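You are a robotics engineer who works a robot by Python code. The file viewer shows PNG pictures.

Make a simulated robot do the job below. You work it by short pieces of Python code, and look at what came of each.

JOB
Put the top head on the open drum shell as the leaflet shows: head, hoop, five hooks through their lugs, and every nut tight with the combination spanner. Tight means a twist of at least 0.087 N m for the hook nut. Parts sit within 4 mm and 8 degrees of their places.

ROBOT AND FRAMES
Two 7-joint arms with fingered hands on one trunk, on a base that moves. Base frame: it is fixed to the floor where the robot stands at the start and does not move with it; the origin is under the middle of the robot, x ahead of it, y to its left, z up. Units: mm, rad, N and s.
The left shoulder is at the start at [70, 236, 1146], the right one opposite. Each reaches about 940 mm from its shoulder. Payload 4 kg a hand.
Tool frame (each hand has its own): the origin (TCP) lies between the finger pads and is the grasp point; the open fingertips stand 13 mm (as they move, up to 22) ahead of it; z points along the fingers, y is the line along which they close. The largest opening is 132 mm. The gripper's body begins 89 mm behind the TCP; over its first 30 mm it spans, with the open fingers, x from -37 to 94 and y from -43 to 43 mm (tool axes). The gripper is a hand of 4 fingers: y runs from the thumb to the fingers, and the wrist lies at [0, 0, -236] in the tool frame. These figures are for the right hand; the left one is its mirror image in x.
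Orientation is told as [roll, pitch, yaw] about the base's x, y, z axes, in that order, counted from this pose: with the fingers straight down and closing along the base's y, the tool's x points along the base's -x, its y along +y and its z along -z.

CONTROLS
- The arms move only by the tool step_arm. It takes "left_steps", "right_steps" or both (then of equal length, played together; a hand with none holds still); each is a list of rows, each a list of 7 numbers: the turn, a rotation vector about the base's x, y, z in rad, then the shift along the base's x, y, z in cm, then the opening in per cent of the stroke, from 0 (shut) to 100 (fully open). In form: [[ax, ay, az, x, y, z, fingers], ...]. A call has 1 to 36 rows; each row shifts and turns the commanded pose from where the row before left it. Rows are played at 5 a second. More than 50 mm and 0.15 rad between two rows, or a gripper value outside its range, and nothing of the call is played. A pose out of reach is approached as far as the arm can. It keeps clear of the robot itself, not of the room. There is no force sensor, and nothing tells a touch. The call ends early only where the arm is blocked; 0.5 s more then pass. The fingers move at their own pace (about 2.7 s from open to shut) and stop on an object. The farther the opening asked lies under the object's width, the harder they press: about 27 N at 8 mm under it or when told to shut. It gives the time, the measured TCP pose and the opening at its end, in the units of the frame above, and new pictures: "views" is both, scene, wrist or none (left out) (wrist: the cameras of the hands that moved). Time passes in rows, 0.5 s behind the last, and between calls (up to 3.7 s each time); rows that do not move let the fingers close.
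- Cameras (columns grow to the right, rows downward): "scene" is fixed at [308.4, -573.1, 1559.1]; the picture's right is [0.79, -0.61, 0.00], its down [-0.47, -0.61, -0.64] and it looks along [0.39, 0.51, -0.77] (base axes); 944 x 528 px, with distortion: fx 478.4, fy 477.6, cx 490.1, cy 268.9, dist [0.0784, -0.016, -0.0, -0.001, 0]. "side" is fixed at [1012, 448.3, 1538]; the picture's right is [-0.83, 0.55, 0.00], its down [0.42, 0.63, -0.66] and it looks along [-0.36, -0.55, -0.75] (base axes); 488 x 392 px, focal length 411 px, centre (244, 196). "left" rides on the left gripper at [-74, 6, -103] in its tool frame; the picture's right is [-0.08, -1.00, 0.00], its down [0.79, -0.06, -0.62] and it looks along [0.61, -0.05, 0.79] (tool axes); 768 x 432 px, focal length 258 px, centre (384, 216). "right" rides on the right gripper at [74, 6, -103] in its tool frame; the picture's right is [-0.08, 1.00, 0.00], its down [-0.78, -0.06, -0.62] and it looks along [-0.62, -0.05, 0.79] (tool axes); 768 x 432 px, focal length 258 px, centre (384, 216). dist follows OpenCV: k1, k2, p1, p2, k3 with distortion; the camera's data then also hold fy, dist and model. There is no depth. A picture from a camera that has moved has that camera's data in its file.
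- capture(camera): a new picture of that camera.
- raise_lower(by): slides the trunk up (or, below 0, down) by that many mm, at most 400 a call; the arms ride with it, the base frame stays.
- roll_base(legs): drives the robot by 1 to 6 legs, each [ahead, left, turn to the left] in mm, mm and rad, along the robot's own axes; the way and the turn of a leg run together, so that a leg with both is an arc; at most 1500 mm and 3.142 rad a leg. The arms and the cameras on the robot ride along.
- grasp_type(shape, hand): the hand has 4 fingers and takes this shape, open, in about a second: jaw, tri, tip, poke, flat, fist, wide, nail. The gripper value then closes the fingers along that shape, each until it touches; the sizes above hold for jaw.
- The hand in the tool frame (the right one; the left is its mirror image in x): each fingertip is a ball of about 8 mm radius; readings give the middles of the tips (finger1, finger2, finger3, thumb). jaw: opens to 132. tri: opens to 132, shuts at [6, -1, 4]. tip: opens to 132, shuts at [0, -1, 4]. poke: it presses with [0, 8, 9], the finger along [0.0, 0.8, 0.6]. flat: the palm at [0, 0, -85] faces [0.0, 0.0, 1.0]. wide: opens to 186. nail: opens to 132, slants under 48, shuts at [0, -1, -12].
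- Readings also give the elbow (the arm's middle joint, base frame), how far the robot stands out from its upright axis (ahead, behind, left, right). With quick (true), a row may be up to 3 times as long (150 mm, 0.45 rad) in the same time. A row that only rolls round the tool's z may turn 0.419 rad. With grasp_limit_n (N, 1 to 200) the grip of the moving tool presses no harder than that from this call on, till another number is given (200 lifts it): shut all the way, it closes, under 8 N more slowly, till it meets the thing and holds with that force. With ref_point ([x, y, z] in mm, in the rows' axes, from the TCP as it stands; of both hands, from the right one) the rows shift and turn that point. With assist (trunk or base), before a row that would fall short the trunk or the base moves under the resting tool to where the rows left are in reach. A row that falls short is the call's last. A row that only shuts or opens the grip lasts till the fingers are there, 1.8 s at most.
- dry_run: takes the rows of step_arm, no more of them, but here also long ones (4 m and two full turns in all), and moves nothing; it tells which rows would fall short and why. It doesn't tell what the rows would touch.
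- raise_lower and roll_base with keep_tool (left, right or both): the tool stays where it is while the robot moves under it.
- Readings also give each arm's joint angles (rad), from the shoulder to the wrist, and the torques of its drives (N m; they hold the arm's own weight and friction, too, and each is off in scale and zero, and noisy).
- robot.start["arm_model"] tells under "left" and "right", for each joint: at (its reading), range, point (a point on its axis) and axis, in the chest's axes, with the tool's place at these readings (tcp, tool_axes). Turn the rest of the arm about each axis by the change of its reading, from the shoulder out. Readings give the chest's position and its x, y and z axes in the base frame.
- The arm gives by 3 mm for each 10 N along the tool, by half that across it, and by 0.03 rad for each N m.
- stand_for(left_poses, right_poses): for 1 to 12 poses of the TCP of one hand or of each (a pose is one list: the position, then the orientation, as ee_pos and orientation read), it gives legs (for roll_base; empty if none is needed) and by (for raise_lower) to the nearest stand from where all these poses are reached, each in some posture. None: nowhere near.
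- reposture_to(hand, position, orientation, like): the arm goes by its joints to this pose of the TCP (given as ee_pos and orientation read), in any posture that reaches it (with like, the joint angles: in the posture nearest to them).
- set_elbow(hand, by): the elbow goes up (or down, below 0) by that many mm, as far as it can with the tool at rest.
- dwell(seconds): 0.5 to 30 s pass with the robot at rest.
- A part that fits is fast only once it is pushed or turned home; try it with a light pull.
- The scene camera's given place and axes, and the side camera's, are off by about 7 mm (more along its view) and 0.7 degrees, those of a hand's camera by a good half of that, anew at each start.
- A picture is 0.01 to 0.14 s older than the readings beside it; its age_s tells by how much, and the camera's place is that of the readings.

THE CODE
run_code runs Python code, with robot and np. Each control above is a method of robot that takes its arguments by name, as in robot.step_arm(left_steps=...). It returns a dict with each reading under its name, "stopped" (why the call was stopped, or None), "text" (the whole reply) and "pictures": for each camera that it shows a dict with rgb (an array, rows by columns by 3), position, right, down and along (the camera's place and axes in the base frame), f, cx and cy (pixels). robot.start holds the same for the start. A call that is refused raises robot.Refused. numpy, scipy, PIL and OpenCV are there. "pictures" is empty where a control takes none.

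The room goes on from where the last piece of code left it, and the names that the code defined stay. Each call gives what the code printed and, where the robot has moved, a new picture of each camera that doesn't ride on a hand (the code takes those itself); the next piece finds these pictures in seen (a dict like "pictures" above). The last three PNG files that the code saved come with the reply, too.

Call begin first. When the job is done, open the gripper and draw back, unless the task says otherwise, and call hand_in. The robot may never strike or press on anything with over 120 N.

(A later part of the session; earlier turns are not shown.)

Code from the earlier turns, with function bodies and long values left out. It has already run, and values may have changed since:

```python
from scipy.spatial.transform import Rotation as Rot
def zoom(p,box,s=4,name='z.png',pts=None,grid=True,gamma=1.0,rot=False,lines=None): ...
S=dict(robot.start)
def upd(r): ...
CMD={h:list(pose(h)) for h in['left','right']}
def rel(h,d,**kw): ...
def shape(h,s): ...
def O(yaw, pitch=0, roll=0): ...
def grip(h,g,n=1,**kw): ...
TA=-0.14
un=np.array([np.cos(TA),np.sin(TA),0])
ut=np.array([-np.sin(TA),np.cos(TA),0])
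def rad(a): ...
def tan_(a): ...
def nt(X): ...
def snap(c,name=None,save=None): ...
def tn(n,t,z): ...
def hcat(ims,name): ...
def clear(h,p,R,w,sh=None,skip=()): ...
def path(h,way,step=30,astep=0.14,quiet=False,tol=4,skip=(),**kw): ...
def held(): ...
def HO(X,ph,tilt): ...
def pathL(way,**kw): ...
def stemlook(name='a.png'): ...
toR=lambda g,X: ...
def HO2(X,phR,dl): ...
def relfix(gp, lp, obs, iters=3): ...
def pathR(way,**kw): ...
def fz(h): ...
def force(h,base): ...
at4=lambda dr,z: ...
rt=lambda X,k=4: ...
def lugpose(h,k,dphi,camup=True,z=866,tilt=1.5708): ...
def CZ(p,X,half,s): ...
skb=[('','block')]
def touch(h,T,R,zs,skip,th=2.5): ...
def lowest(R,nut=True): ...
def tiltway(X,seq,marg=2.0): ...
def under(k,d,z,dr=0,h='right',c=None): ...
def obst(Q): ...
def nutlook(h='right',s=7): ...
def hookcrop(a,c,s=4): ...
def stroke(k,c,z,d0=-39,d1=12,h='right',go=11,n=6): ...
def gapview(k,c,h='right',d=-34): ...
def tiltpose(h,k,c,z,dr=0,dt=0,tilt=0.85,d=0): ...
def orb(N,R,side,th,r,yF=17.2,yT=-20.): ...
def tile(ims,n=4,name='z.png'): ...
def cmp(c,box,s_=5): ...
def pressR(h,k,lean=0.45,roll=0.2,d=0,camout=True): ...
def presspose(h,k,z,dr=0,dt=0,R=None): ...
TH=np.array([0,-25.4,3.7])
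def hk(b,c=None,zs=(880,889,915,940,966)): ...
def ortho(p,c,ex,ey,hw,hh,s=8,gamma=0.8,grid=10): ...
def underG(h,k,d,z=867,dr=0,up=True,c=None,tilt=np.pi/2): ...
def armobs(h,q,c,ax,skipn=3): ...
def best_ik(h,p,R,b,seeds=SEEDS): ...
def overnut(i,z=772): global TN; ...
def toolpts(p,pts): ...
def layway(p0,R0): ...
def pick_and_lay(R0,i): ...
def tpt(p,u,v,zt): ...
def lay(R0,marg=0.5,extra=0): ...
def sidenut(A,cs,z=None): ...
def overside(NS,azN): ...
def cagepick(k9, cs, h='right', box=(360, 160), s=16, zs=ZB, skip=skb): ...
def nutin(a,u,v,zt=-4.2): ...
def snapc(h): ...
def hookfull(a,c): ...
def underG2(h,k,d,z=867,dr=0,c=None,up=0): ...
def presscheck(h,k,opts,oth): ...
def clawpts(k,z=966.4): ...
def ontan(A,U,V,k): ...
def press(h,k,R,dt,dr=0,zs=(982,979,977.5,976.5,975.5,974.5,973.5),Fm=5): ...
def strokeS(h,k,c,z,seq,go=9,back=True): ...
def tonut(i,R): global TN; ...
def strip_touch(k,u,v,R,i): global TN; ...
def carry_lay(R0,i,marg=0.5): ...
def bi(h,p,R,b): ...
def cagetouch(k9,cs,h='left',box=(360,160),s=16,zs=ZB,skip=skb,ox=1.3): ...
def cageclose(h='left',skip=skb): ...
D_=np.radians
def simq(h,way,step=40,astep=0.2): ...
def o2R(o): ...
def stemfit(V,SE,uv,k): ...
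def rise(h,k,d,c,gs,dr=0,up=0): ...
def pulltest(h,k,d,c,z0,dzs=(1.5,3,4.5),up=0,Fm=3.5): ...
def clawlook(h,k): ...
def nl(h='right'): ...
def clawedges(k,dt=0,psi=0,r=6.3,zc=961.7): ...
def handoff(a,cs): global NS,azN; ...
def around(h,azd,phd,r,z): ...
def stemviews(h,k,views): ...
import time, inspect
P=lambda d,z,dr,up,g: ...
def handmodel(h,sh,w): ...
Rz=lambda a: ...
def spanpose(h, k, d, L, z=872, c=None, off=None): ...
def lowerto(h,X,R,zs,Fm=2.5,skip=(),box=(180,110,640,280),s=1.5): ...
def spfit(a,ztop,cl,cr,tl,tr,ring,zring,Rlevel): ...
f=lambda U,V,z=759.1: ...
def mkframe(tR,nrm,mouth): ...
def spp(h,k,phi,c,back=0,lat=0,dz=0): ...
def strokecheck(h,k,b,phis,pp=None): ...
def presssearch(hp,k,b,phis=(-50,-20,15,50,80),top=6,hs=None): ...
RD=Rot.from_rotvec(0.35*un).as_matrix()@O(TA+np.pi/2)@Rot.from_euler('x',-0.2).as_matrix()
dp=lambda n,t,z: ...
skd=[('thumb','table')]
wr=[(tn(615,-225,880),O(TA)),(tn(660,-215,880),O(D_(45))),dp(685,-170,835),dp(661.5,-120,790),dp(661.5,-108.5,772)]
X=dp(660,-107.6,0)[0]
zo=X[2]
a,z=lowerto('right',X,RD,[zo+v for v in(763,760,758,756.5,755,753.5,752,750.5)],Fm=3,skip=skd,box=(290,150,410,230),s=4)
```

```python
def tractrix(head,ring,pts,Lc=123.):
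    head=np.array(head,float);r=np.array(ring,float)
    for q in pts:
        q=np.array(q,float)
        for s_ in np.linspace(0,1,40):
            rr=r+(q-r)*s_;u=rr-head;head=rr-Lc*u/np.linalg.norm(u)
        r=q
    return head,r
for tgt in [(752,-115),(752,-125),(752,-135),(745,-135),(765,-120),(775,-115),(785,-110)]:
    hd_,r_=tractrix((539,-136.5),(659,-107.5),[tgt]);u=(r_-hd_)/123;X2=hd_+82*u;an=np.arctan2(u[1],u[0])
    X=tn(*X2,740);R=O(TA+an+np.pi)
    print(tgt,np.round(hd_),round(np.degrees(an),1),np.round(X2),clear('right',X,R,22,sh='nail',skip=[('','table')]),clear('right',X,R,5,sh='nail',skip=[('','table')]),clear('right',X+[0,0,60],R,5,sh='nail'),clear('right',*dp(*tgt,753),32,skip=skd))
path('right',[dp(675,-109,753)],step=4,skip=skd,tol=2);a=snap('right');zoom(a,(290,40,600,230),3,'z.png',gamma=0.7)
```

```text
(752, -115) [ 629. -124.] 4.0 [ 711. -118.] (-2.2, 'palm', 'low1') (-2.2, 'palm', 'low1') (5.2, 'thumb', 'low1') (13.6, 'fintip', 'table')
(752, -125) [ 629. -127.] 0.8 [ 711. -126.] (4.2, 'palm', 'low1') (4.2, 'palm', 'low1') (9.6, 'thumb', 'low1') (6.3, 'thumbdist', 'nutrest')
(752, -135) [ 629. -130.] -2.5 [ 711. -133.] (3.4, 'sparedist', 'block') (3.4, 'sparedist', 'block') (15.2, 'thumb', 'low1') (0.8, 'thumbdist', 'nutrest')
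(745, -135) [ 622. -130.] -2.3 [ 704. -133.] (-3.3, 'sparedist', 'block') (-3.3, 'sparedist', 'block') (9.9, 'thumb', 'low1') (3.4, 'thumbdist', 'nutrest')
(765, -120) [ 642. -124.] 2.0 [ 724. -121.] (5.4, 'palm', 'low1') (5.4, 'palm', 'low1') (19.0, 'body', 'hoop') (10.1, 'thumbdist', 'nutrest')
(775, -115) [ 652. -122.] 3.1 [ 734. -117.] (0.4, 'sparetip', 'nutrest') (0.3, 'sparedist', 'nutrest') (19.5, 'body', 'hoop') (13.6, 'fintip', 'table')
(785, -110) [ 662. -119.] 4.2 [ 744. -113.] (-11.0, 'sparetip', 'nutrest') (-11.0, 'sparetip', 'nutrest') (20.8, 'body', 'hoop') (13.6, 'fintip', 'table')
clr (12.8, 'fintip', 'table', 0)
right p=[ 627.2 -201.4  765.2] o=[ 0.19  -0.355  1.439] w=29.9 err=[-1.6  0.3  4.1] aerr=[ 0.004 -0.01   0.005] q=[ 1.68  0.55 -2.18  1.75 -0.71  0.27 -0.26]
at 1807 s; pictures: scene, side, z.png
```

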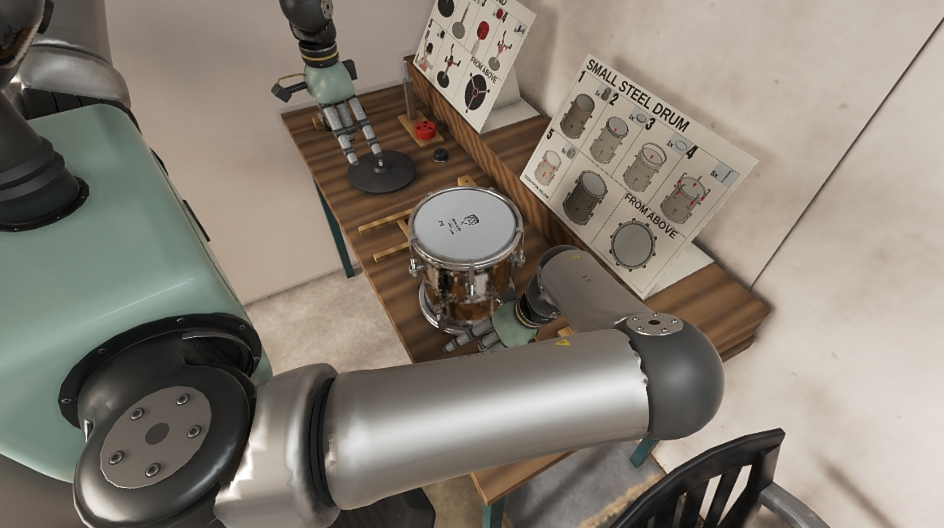

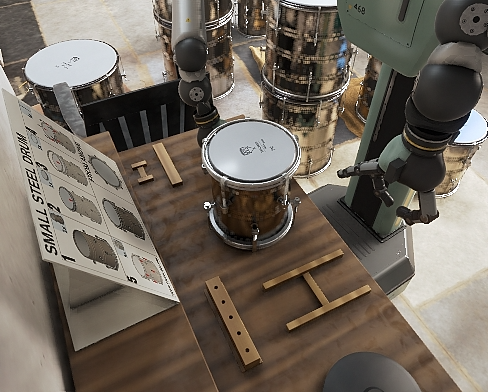

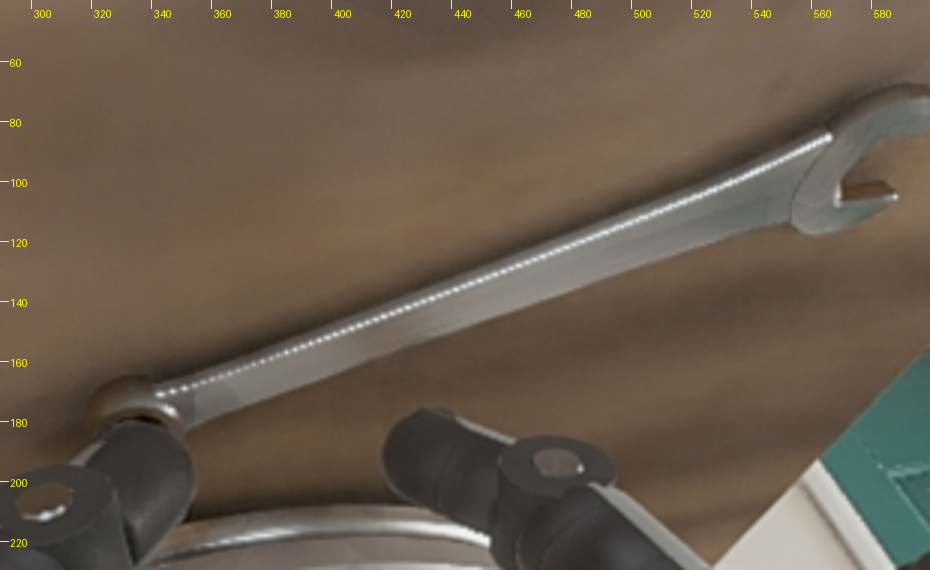

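```python
ims=[]
for X in((705,-114,753),(735,-119.5,753),(764,-124.5,753)):
    path('right',[dp(*X)],step=5,skip=skd,tol=2,quiet=True);a=snap('right');ims.append(zoom(a,(290,40,620,230),2,None,gamma=0.7));print(np.round(a['tp']-CMD['right'][0],1))
path('right',[dp(763,-124.5,762),dp(763,-124.5,790)],step=5,skip=skd,tol=2,quiet=True);upd(robot.dwell(seconds=0.5));a=snap('right');ims.append(zoom(a,(290,40,620,230),2,None,gamma=0.7));tile(ims,2,'y.png')
ortho(a,tn(700,-125,746),un,ut,90,30,s=6.4).save('z.png')
```

```text
[-0.7  0.6  3.7]
[-0.2  1.5  3.4]
[-0.1  1.2  3.4]
at 1815 s; pictures: scene, side, y.png, z.png
```

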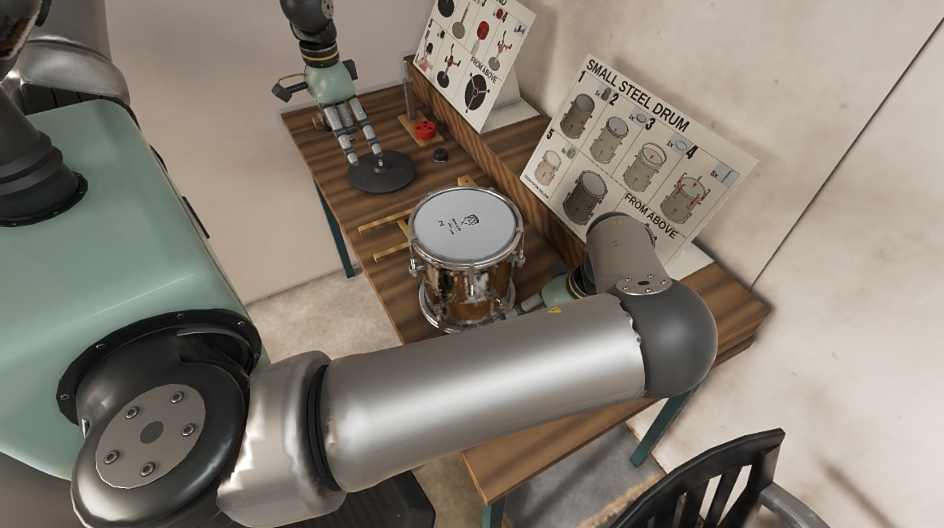

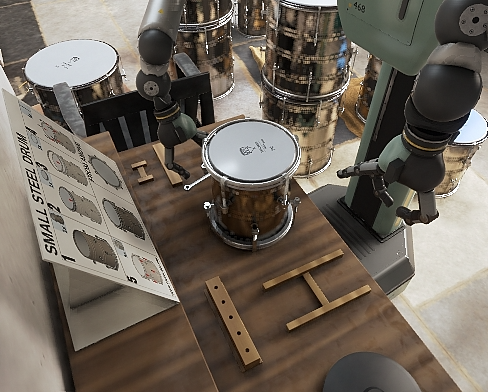

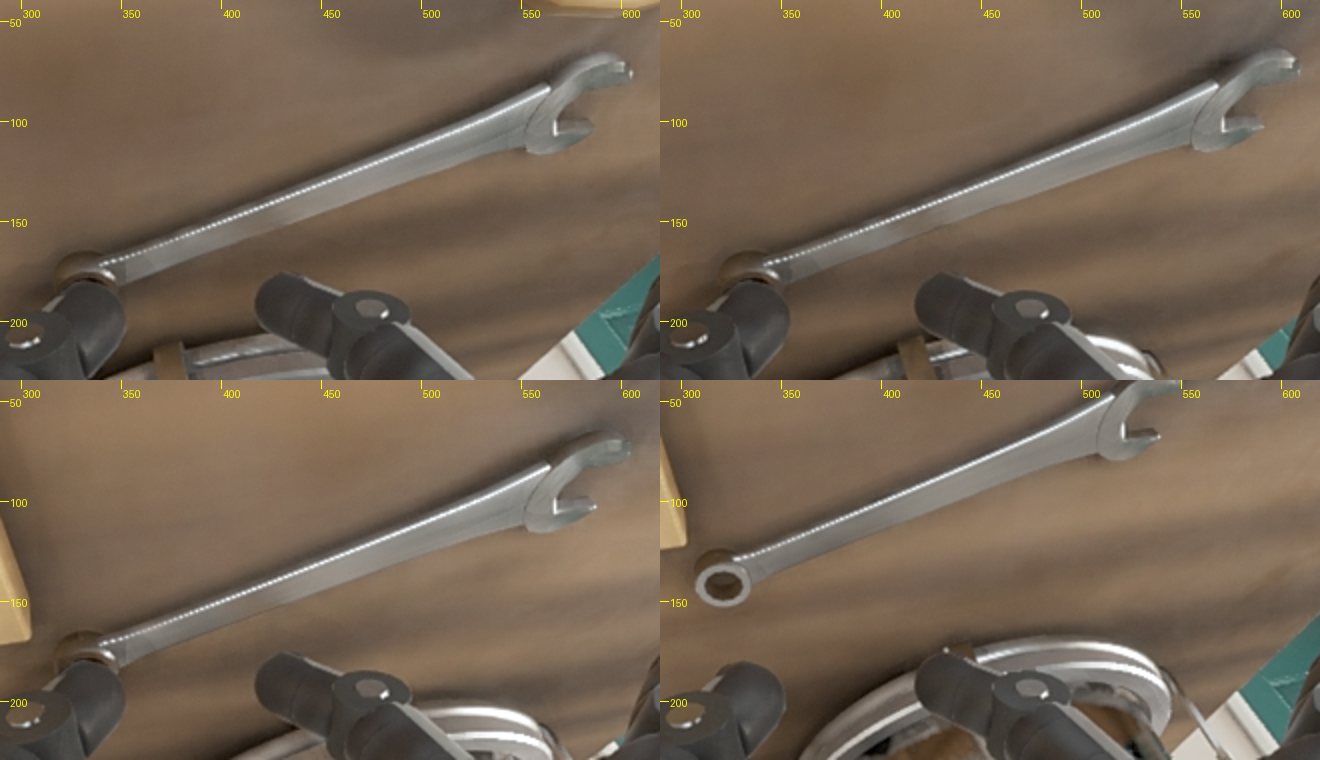

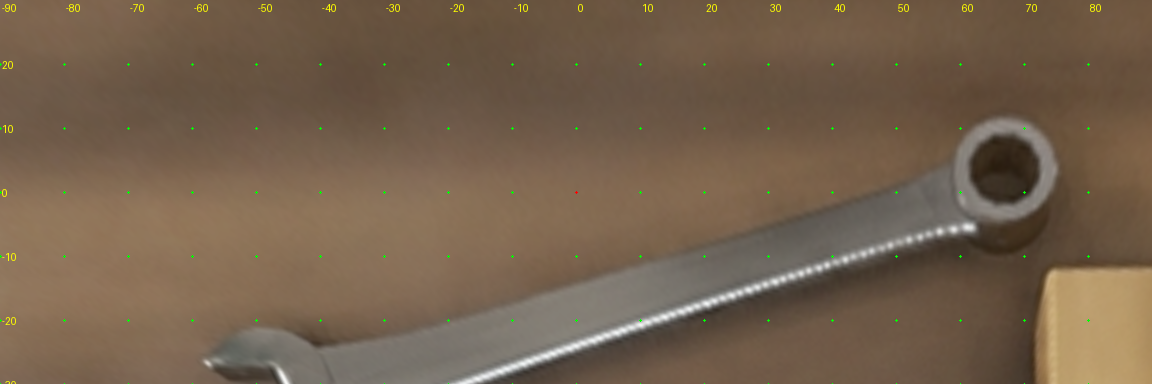

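```python
def dp2(n,t,z,dy):
    R=Rz(D_(dy))@RD;return tn(n,t,z)-R@TH,R
path('right',[dp2(766.3,-123,770,6),dp2(766.3,-123,760,6)],step=8,skip=skd,tol=2,quiet=True);a=snap('right');ims=[zoom(a,(290,40,620,230),2,None,gamma=0.7)]
path('right',[dp2(766.3,-123,753,6)],step=2,skip=skd,tol=2,quiet=True);a=snap('right');ims.append(zoom(a,(290,40,620,230),2,None,gamma=0.7))
path('right',[dp2(761,-126,753,-9)],step=2,astep=0.03,skip=skd,tol=2,quiet=True);a=snap('right');ims.append(zoom(a,(290,40,620,230),2,None,gamma=0.7))
path('right',[dp2(760.5,-126,762,-9),dp2(755,-135,810,-9)],step=5,skip=skd,tol=2,quiet=True);upd(robot.dwell(seconds=0.5));a=snap('right');ims.append(zoom(a,(290,10,620,200),2,None,gamma=0.7));tile(ims,2,'y.png')
ortho(a,tn(700,-130,746),un,ut,90,30,s=6.4).save('z.png')
```

```text
at 1822 s; pictures: scene, side, y.png, z.png
```

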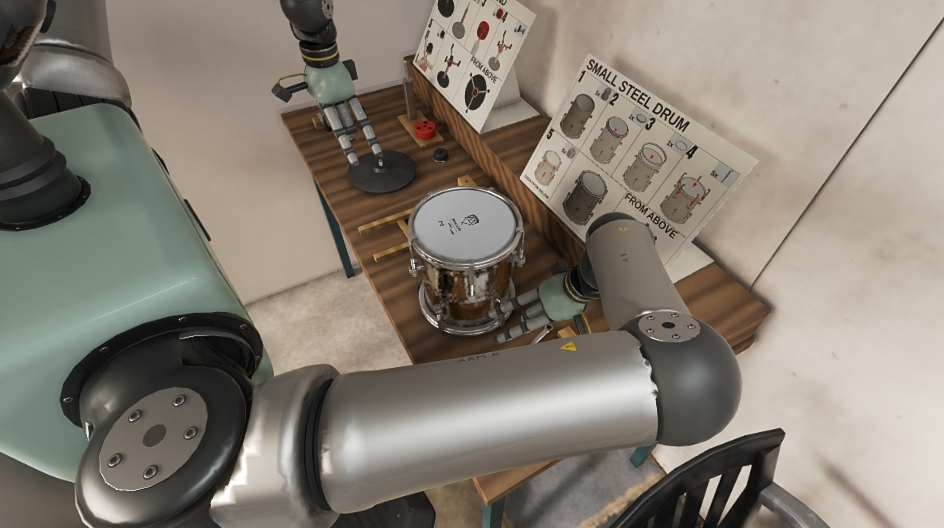

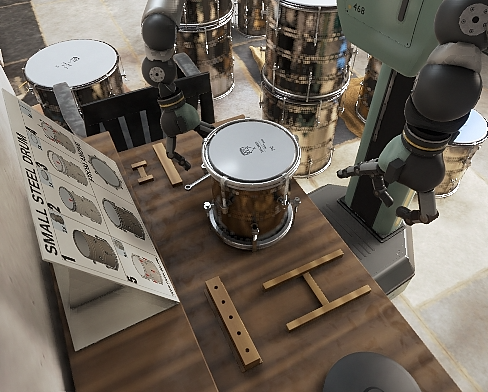

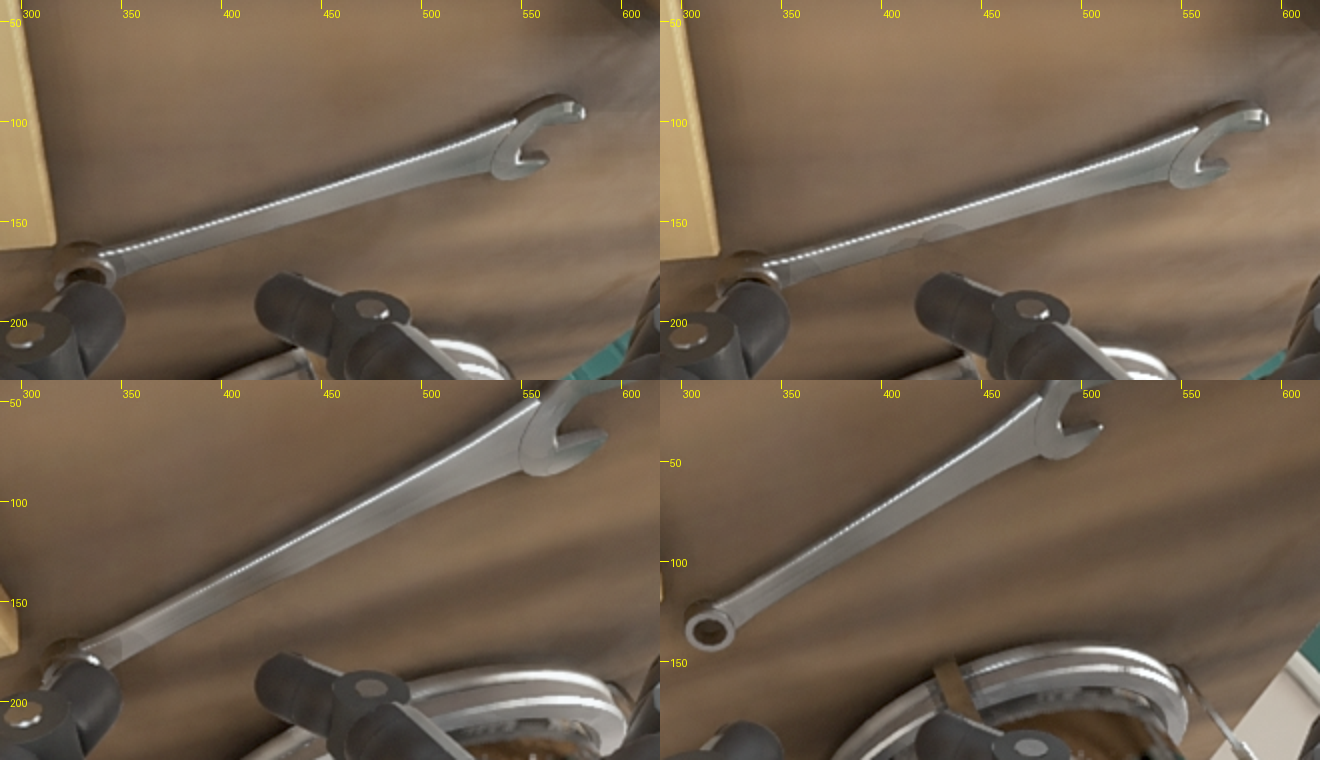

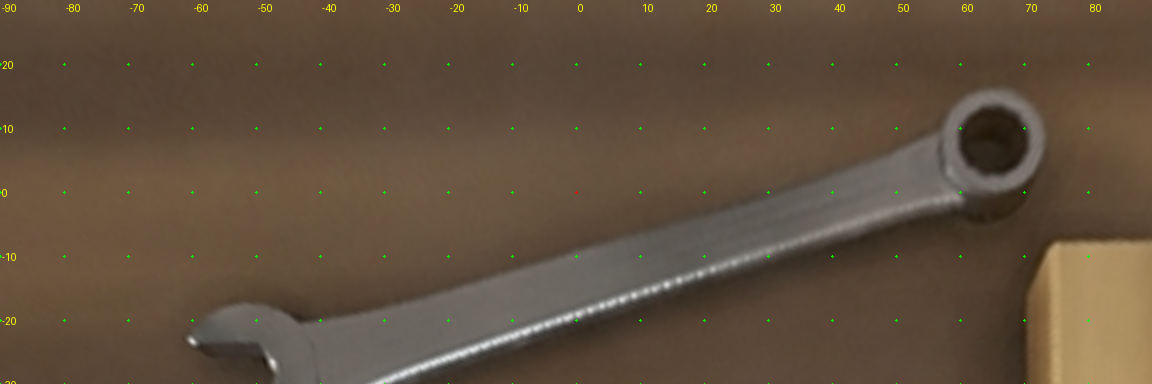

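```python
anS=D_(18);XS=tn(765,-122.5,0)-67*rad(TA+anS);RN=O(TA+anS+np.pi)
skt=[('','table')]
wr=[(tn(720,-215,900),O(D_(100))),(tn(725,-205,900),RN)];print(simq('right',wr));pathR(wr,step=20)
shape('right','nail');grip('right',16,4,grasp_limit_n=200);print(S['right_grip_width'],S['right_fingertips'])
wr=[(np.r_[XS[:2],850]-20*ut,RN),(np.r_[XS[:2],765],RN)];print(simq('right',wr));pathR(wr,step=15,skip=skt)
upd(robot.dwell(seconds=0.5));a=snap('right',save='r.png');print(nt(a['tp']),nt(XS))
ortho(a,np.r_[XS[:2],745.3],rad(TA+anS),tan_(TA+anS),80,25,s=7.5).save('z.png')
```

```text
((0.34, 3, 3), (82, 'hoop', 24), array([ 2.05,  0.5 , -2.23,  1.78, -1.09,  0.33, -2.11]))
hand-hand (360.5, 'sparetip', 'sparedist')
right p=[ 689.2 -302.   899.8] o=[-0.001 -0.003 -2.968] w=30.7 err=[-0.1  2.2 -0.2] aerr=[ 0.     0.003 -0.001] q=[ 2.04  0.51 -2.21  1.78 -1.1   0.32 -2.1 ]
21.3 [[23.1, 101.2, -11.3], [0.0, 18.7, -10.9], [-23.1, 103.0, -13.7], [0.4, -20.5, -13.2]]
((0.37, 3, 0), (25, 'hoop', 19), array([ 1.71,  0.35, -2.17,  1.64, -1.01,  0.09, -2.04]))
hand-hand (320.0, 'sparetip', 'wrist')
clr (9.7, 'thumb', 'low1', 9)
right p=[ 674.1 -241.9  765. ] o=[-0.008 -0.005 -2.971] w=20.9 err=[-0.3 -2.2  0. ] aerr=[ 0.007  0.006 -0.004] q=[ 1.74  0.34 -2.22  1.66 -0.96  0.12 -2.01]
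[ 701.763 -144.709  764.957] [ 701.279 -143.204    0.   ]
at 1834 s; pictures: scene, side, r.png, z.png
```

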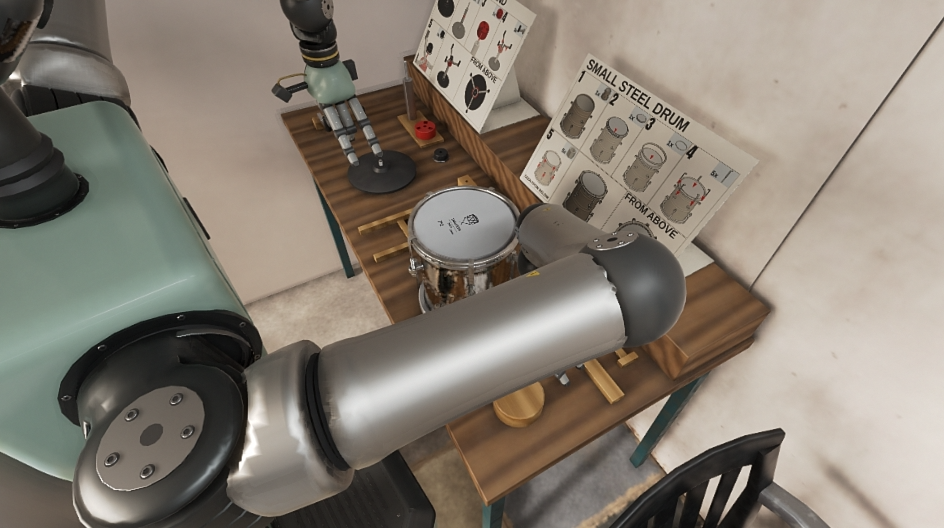

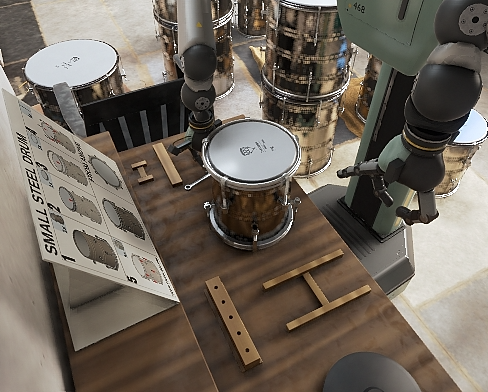

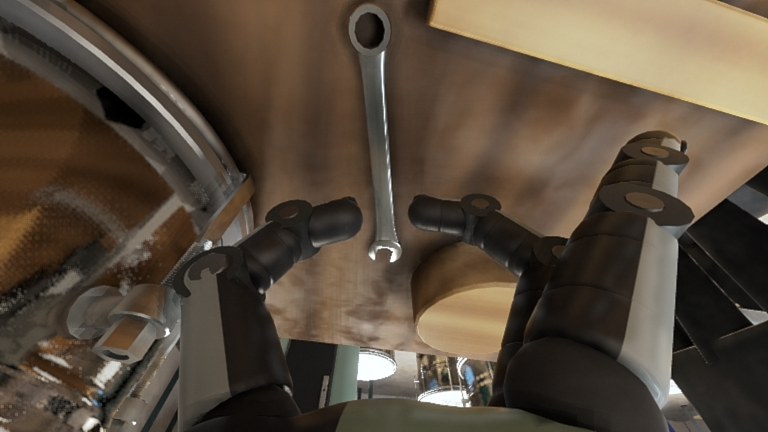

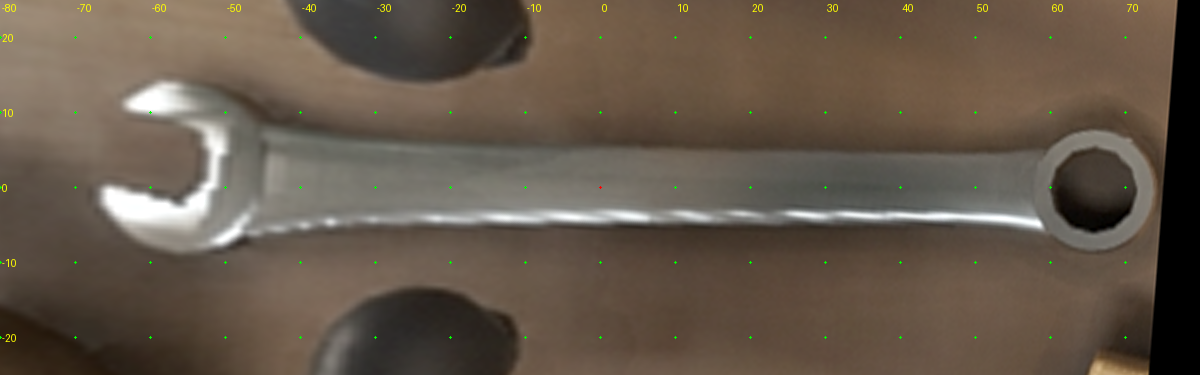

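```python
RN=O(TA+anS+np.pi-D_(0.4));T=np.r_[XS[:2],0]+1.0*tan_(TA+anS)
a=touch('right',T,RN,740+np.array([8,3,0,-1.5,-2.5,-3.5,-4.5]),skt,2.5)
NB=(320,0,450,290);ims=[zoom(a,NB,2.6,None,gamma=0.7)]
rel('right',[0,0,0.8],quiet=True,skip=skt)
grip('right',0,4,grasp_limit_n=5);a=snap('right');print(S['right_grip_width'],S['right_fingertips']);ims.append(zoom(a,NB,2.6,None,gamma=0.7))
rel('right',[0,0,8],step=2,quiet=True,skip=skt);upd(robot.dwell(seconds=2));a=snap('right');print(S['right_grip_width']);ims.append(zoom(a,NB,2.6,None,gamma=0.7))
upd(robot.dwell(seconds=10));a=snap('right');print(S['right_grip_width']);ims.append(zoom(a,NB,2.6,None,gamma=0.7));tile(ims,4)
```

```text
748.0 [  2.   -0.7 749.6] [-0. -0. -0.]
743.0 [  1.2  -0.1 744.1] [-0.6  0.5  1.1]
740.0 [  1.8  -0.3 741.7] [ 1.2  0.5 -1.5]
738.5 [  1.6  -0.8 738.8] [-0.2  1.1 -0.7]
737.5 [  1.3   0.1 738.4] [-0.3  1.1 -0.1]
736.5 [  0.6   0.  737.9] [1.4 0.4 1. ]
735.5 [  0.5   0.1 737.6] [0.8 0.8 2.8]
6.5 [[23.8, 98.1, -8.8], [-0.1, 9.2, -11.9], [-22.8, 98.4, -8.7], [0.1, -13.6, -13.4]]
4.3
4.3
at 1853 s; pictures: scene, side, z.png
```

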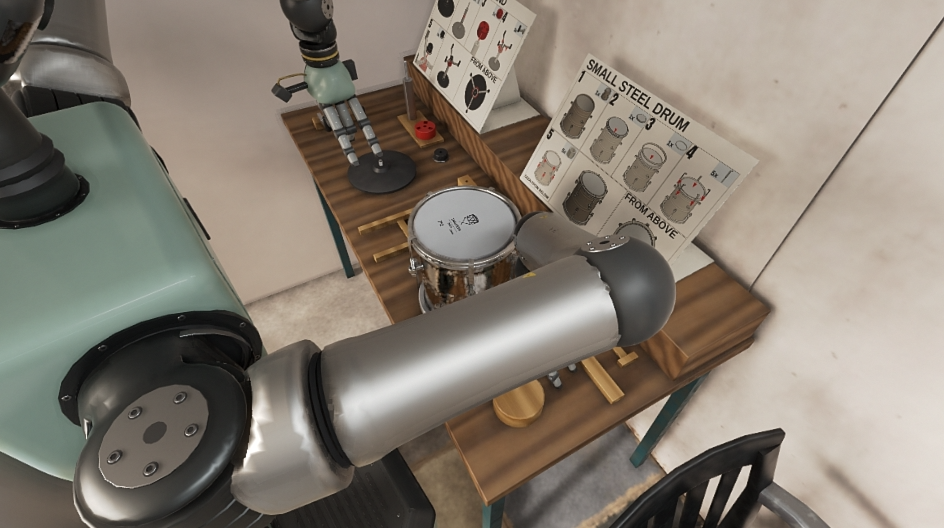

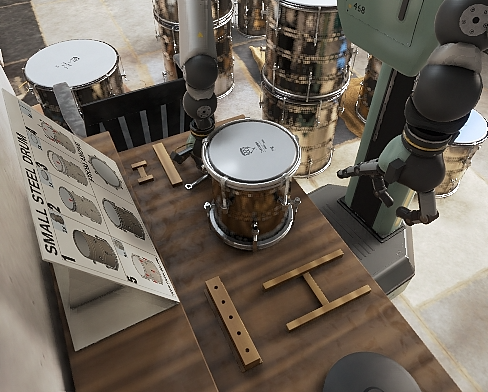

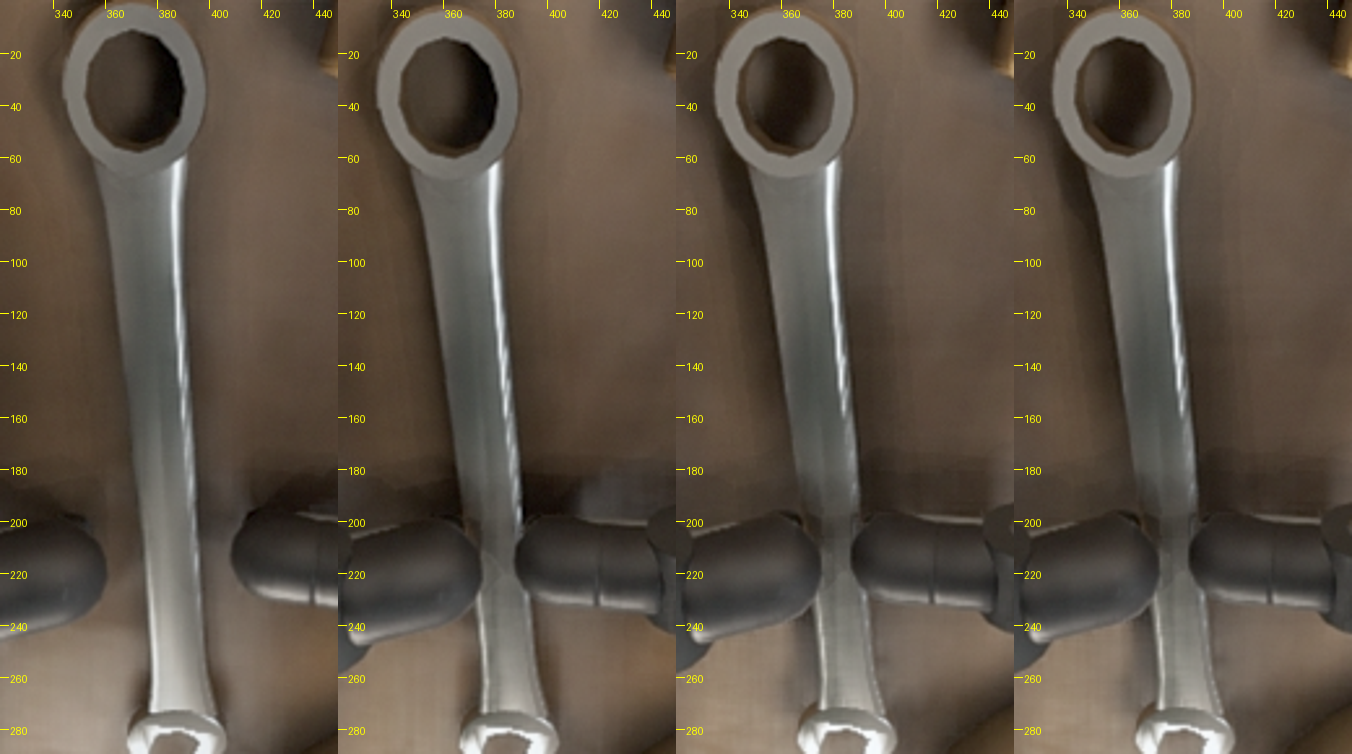

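```python
NB=(320,0,450,310);ims=[zoom(snap('right'),NB,2,None,gamma=0.7)]
grip('right',0,4,grasp_limit_n=10);a=snap('right');print(S['right_grip_width'],S['right_fingertips']);ims.append(zoom(a,NB,2,None,gamma=0.7))
p0,R0_=CMD['right'][0].copy(),CMD['right'][1].copy()
way=[]
for i in range(6):way+=[(p0+[0,0,6],Rz(-0.1)@R0_),(p0+[0,0,0],Rz(0.03)@R0_)]
path('right',way+[(p0,R0_)],step=50,astep=0.149,quiet=True,skip=skt,tol=2);a=snap('right');print(S['right_grip_width']);ims.append(zoom(a,NB,2,None,gamma=0.7))
Rp=R0_@Rot.from_euler('y',0.2).as_matrix()
if (Rp@np.array([-58,0,0]))[2]>0:Rp=R0_@Rot.from_euler('y',-0.2).as_matrix()
print(clear('right',p0,Rp,5,skip=skt))
path('right',[(p0,Rp)],astep=0.04,quiet=True,skip=skt,tol=2);a=snap('right');print(S['right_grip_width']);ims.append(zoom(a,NB,2,None,gamma=0.7))
path('right',[(p0,R0_)],astep=0.04,quiet=True,skip=skt,tol=2);a=snap('right');print(S['right_grip_width']);ims.append(zoom(a,NB,2,None,gamma=0.7));tile(ims,5)
```

```text
3.8 [[22.0, 87.2, 0.1], [0.8, 8.6, -10.7], [-22.7, 86.9, -0.5], [-1.0, -12.4, -12.3]]
3.8
(11.4, 'spare', 'block')
3.8
3.6
at 1860 s; pictures: scene, side, z.png
```

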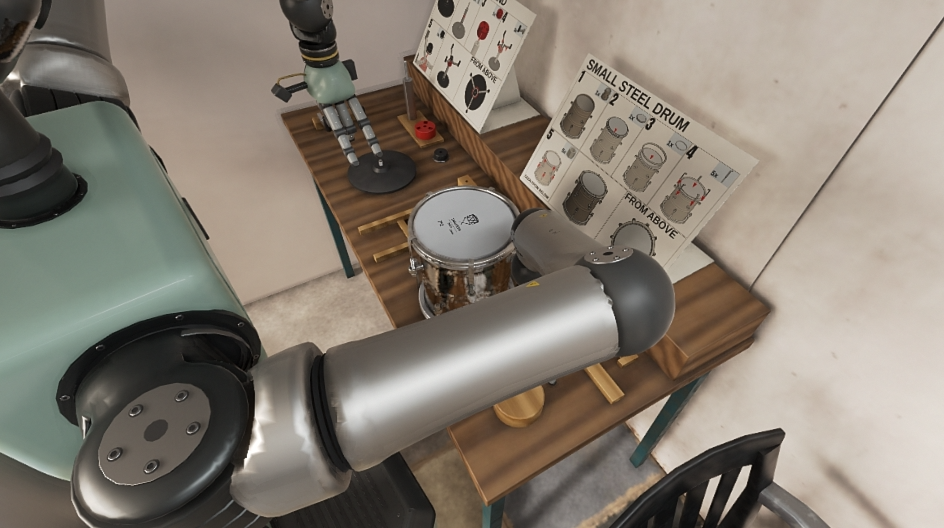

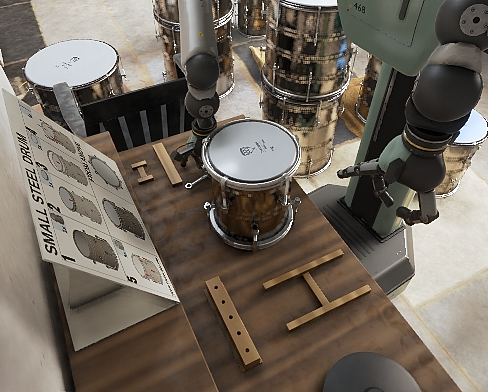

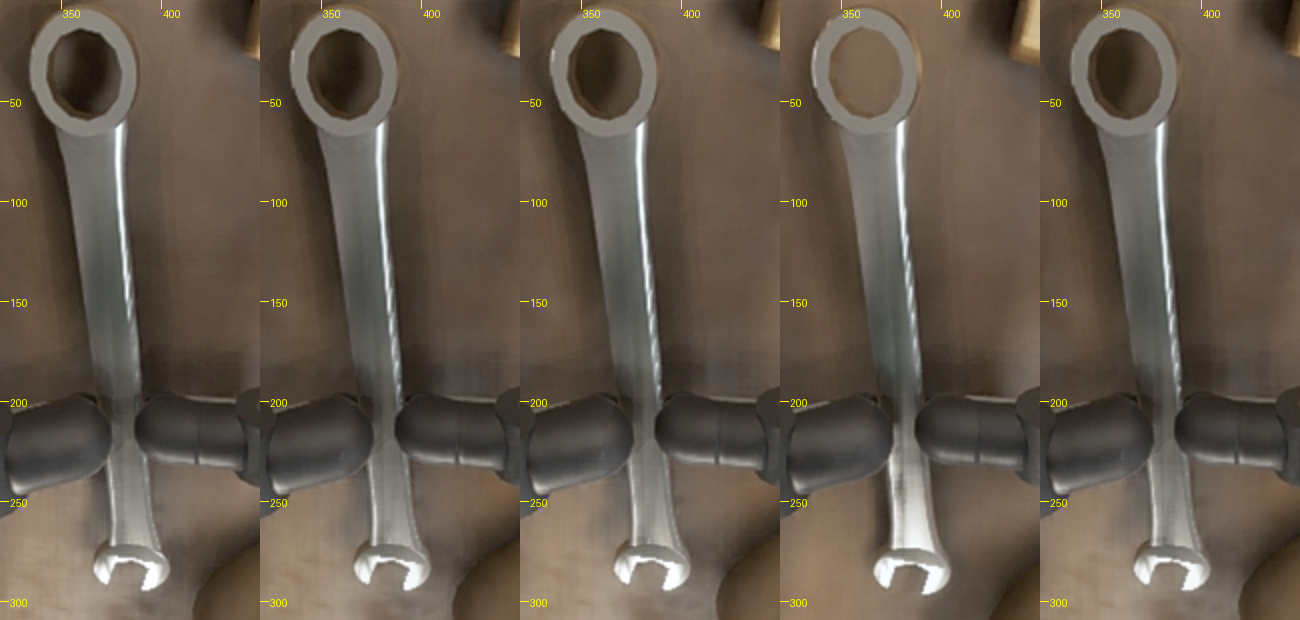

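```python
wr=[(p0+[0,0,25],R0_),(tn(712,-165,810),R0_),(tn(690,-200,812),O(D_(150))),(tn(620,-200,812),O(D_(61)))];print(simq('right',wr))
pathR(wr,step=12,astep=0.1,skip=skt);upd(robot.dwell(seconds=0.5));spC=snap('right',save='r.png')
hcat([zoom(spC,(360,262,412,304),13,None,gamma=0.9),zoom(spC,(328,0,396,74),8,None,gamma=0.8)],'z.png')
```

```text
((0.35, 5, 4), (25, 'hoop', 19), array([ 1.8 ,  0.6 , -2.11,  2.06, -1.12, -0.02,  0.34]))
hand-hand (318.2, 'sparetip', 'wrist')
clr (11.8, 'sparetip', 'nutrest', 0)
right p=[ 585.8 -284.3  812.2] o=[0.    0.006 1.066] w=3.2 err=[-0.2  0.3  0.2] aerr=[-0.005  0.003  0.001] q=[ 1.68  0.64 -1.95  2.06 -1.25 -0.07  0.33]
at 1867 s; pictures: scene, side, r.png, z.png
```

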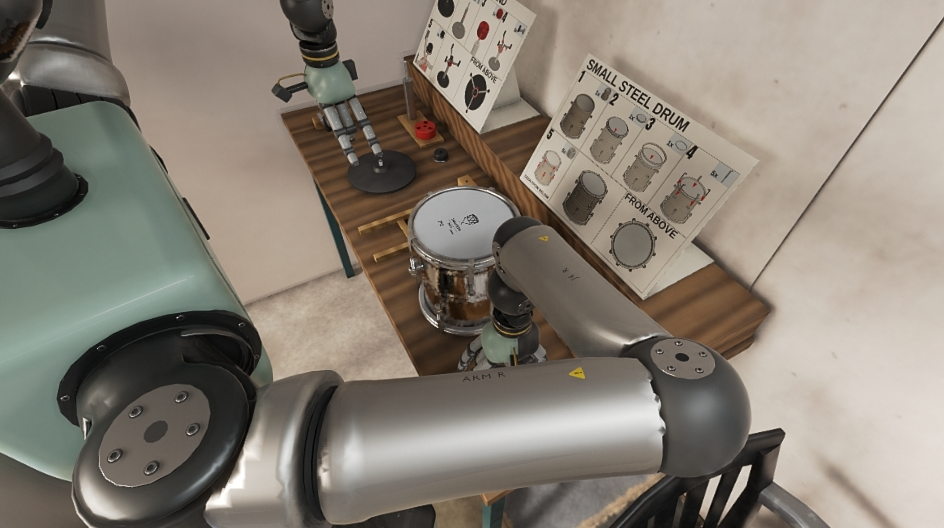

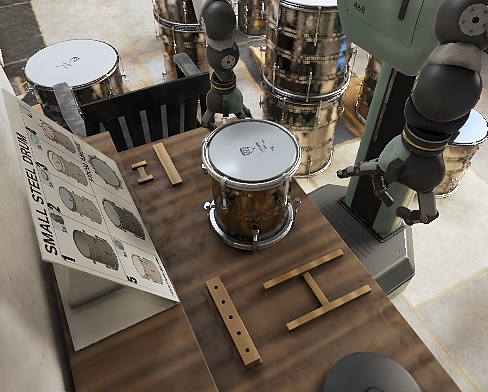

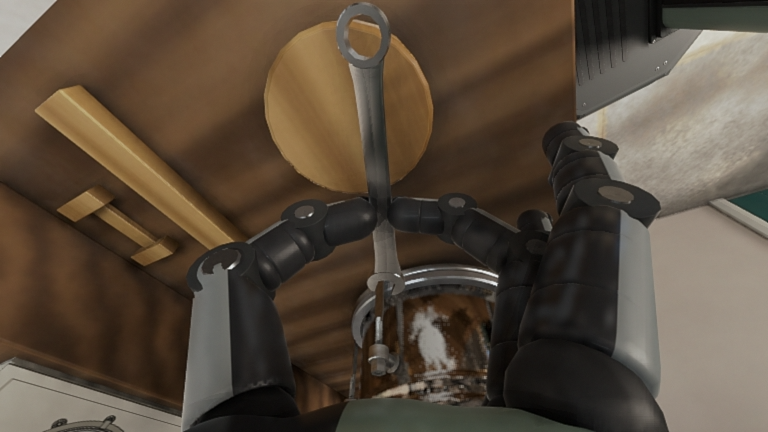

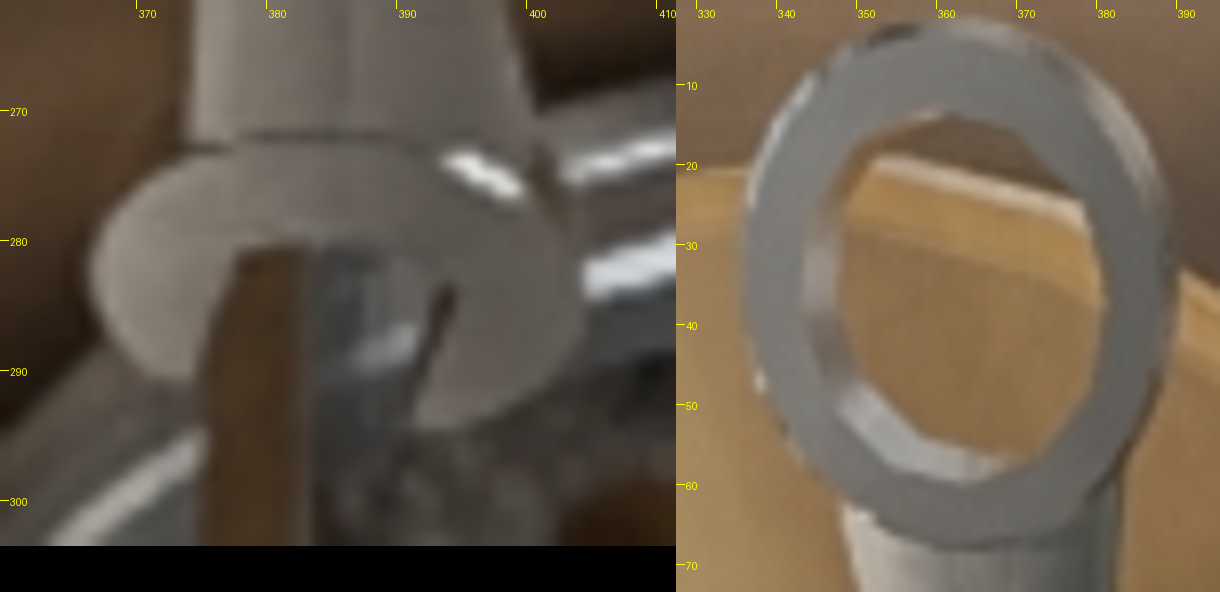

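```python
def ringim(a,s=5):return zoom(a,(328,0,396,74),s,None,gamma=0.8,grid=False)
path('right',[(tn(622,-205,790),O(D_(61)))],step=10,quiet=True,tol=2)
p0,R0_=CMD['right'][0].copy(),CMD['right'][1].copy();ims=[ringim(snap('right'))];t0=time.time()
for j in range(3):
    way=[]
    for i in range(5):way+=[(p0+[10,10,3],Rz(0.44)@R0_),(p0+[-5,-5,0],Rz(-0.14)@R0_)]
    path('right',way+[(p0,R0_)],step=50,astep=0.149,quiet=True,tol=2);upd(robot.dwell(seconds=8));a=snap('right');print(S['right_grip_width'],S['right_fingertips'][1::2]);ims.append(ringim(a))
tile(ims,4);print(time.time()-t0)
```

```text
2.8 [[0.8, 8.6, -10.7], [-1.0, -12.4, -12.3]]
2.0 [[0.2, 8.4, -11.4], [-1.0, -12.4, -12.3]]
0.1 [[-0.3, 4.8, -10.7], [0.4, -10.1, -13.1]]
48.08868479728699
at 1919 s; pictures: scene, side, z.png
```

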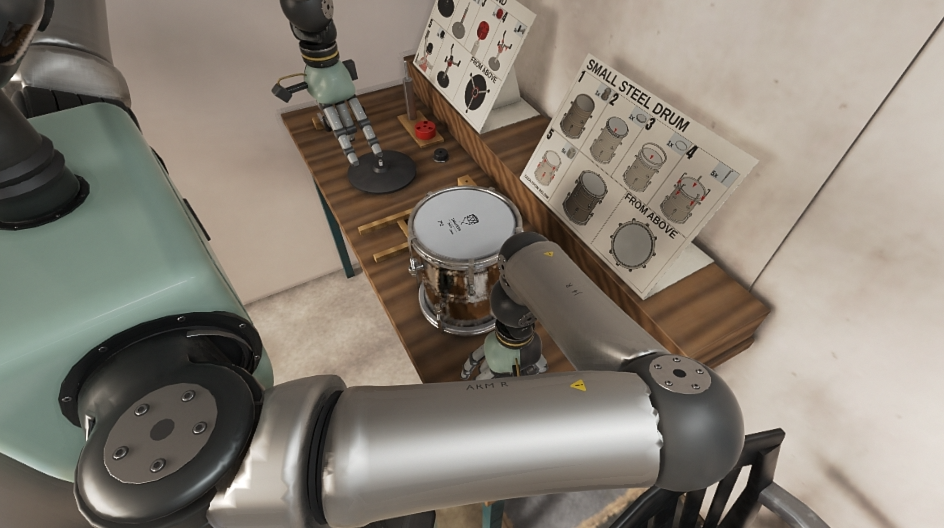

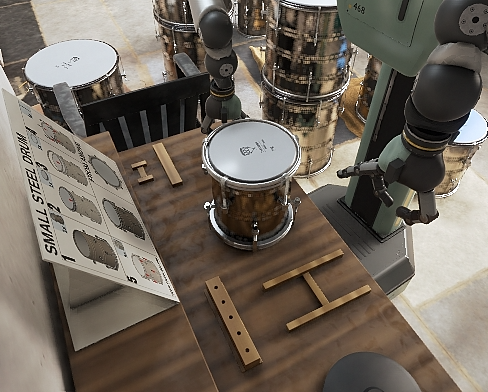

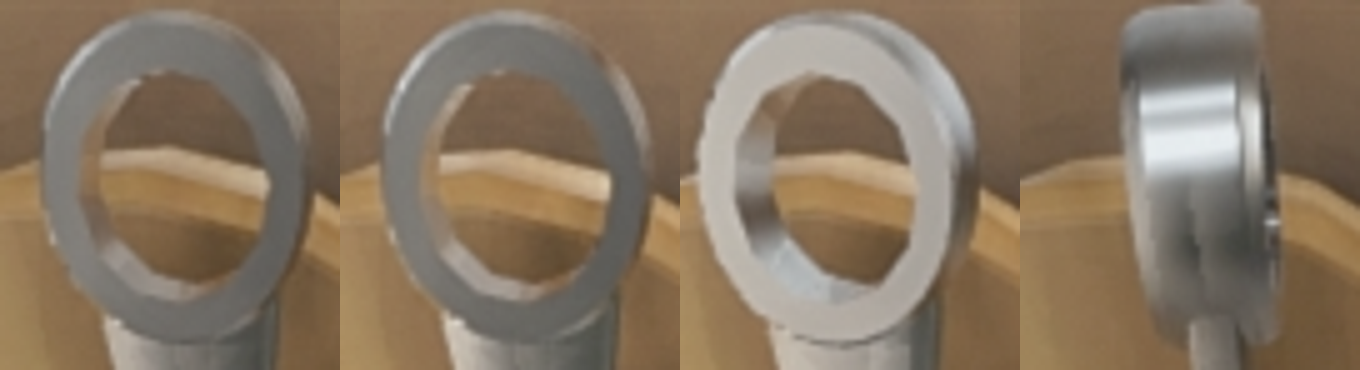

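```python
a=snap('right');ims=[zoom(a,(320,0,450,310),2.2,None,gamma=0.7)]
Rl=O(D_(61))@Rot.from_euler('x',-D_(16)).as_matrix();print('y axis z',Rl[2,1])
XBk=np.array([589,-316,0.])
path('right',[(XBk+[0,0,790]+2*Rl[:,1],Rl)],step=8,astep=0.06,skip=skb,tol=2);a=snap('right',save='r.png');ims.append(zoom(a,(320,0,450,310),2.2,None,gamma=0.7));tile(ims,2)
```

```text
y axis z 0.27563735581699916
right p=[ 587.3 -316.   791.3] o=[0.276 0.006 1.067] w=0.1 err=[-0.  -0.9  0.7] aerr=[-0.007  0.     0.002] q=[ 1.61  0.74 -1.94  1.84 -1.23  0.21  0.01]
at 1921 s; pictures: scene, side, r.png, z.png
```

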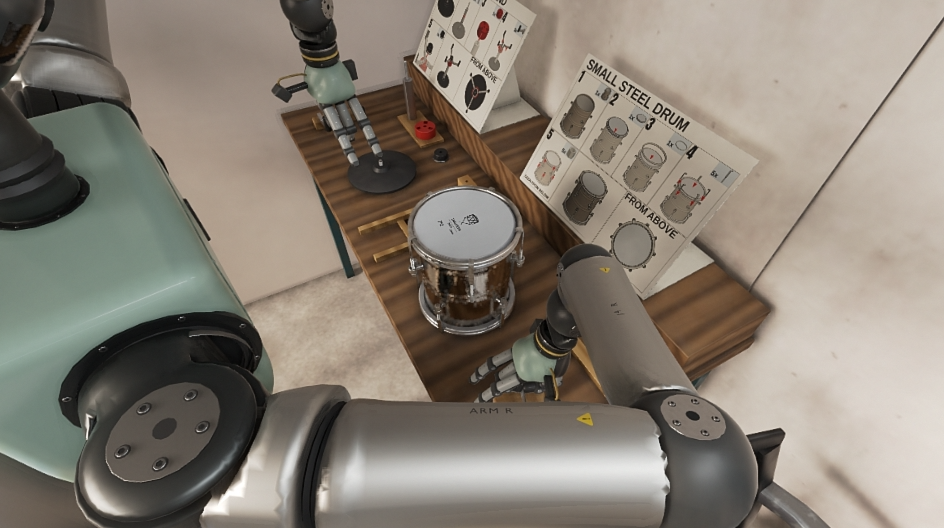

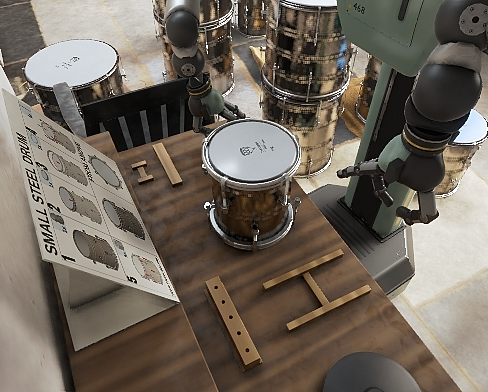

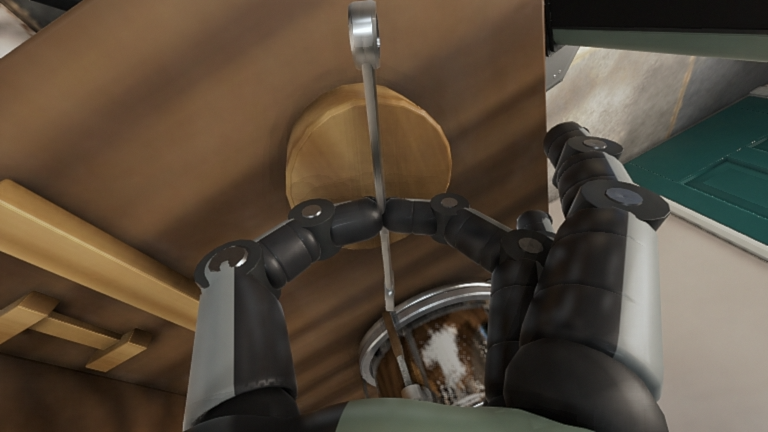

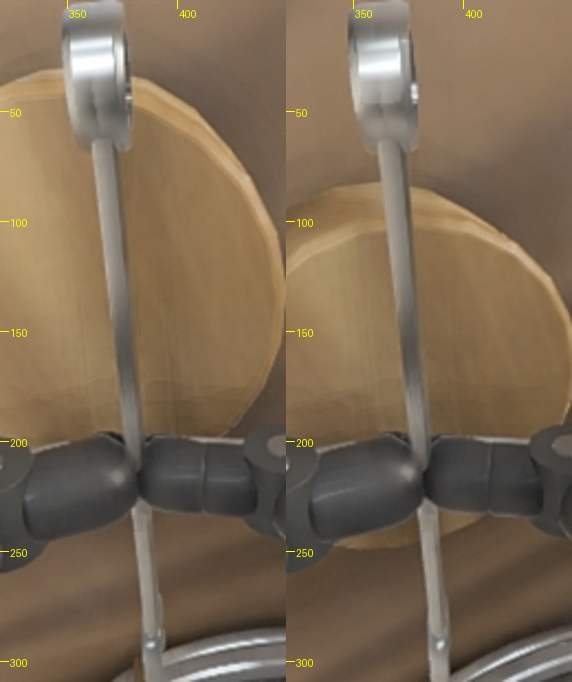

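```python
Xl=XBk+2*Rl[:,1]
a,z=lowerto('right',Xl,Rl,(782,779,777.5,776,775,774,773,772),Fm=1.8,skip=skb,box=(300,120,460,310),s=1.5)
ims=[]
for g in (4,8,16):
    grip('right',g,3,grasp_limit_n=5);a=snap('right');ims.append(zoom(a,(300,0,460,310),2.2,None,gamma=0.7))
tile(ims,3)
```

```text
782 [-0. -0. -0.] [ 0.7 -0.7  0.2] 0.1
779 [-0.6  0.3  1.2] [-0.9 -1.4 -0.9] 0.1
777.5 [ 0.2  0.5 -0.8] [ 0.1 -1.   0.8] 0.1
776 [-1.3 -1.3  5.9] [-0.2 -0.8  0.9] 0.1
at 1928 s; pictures: scene, side, z.png
```

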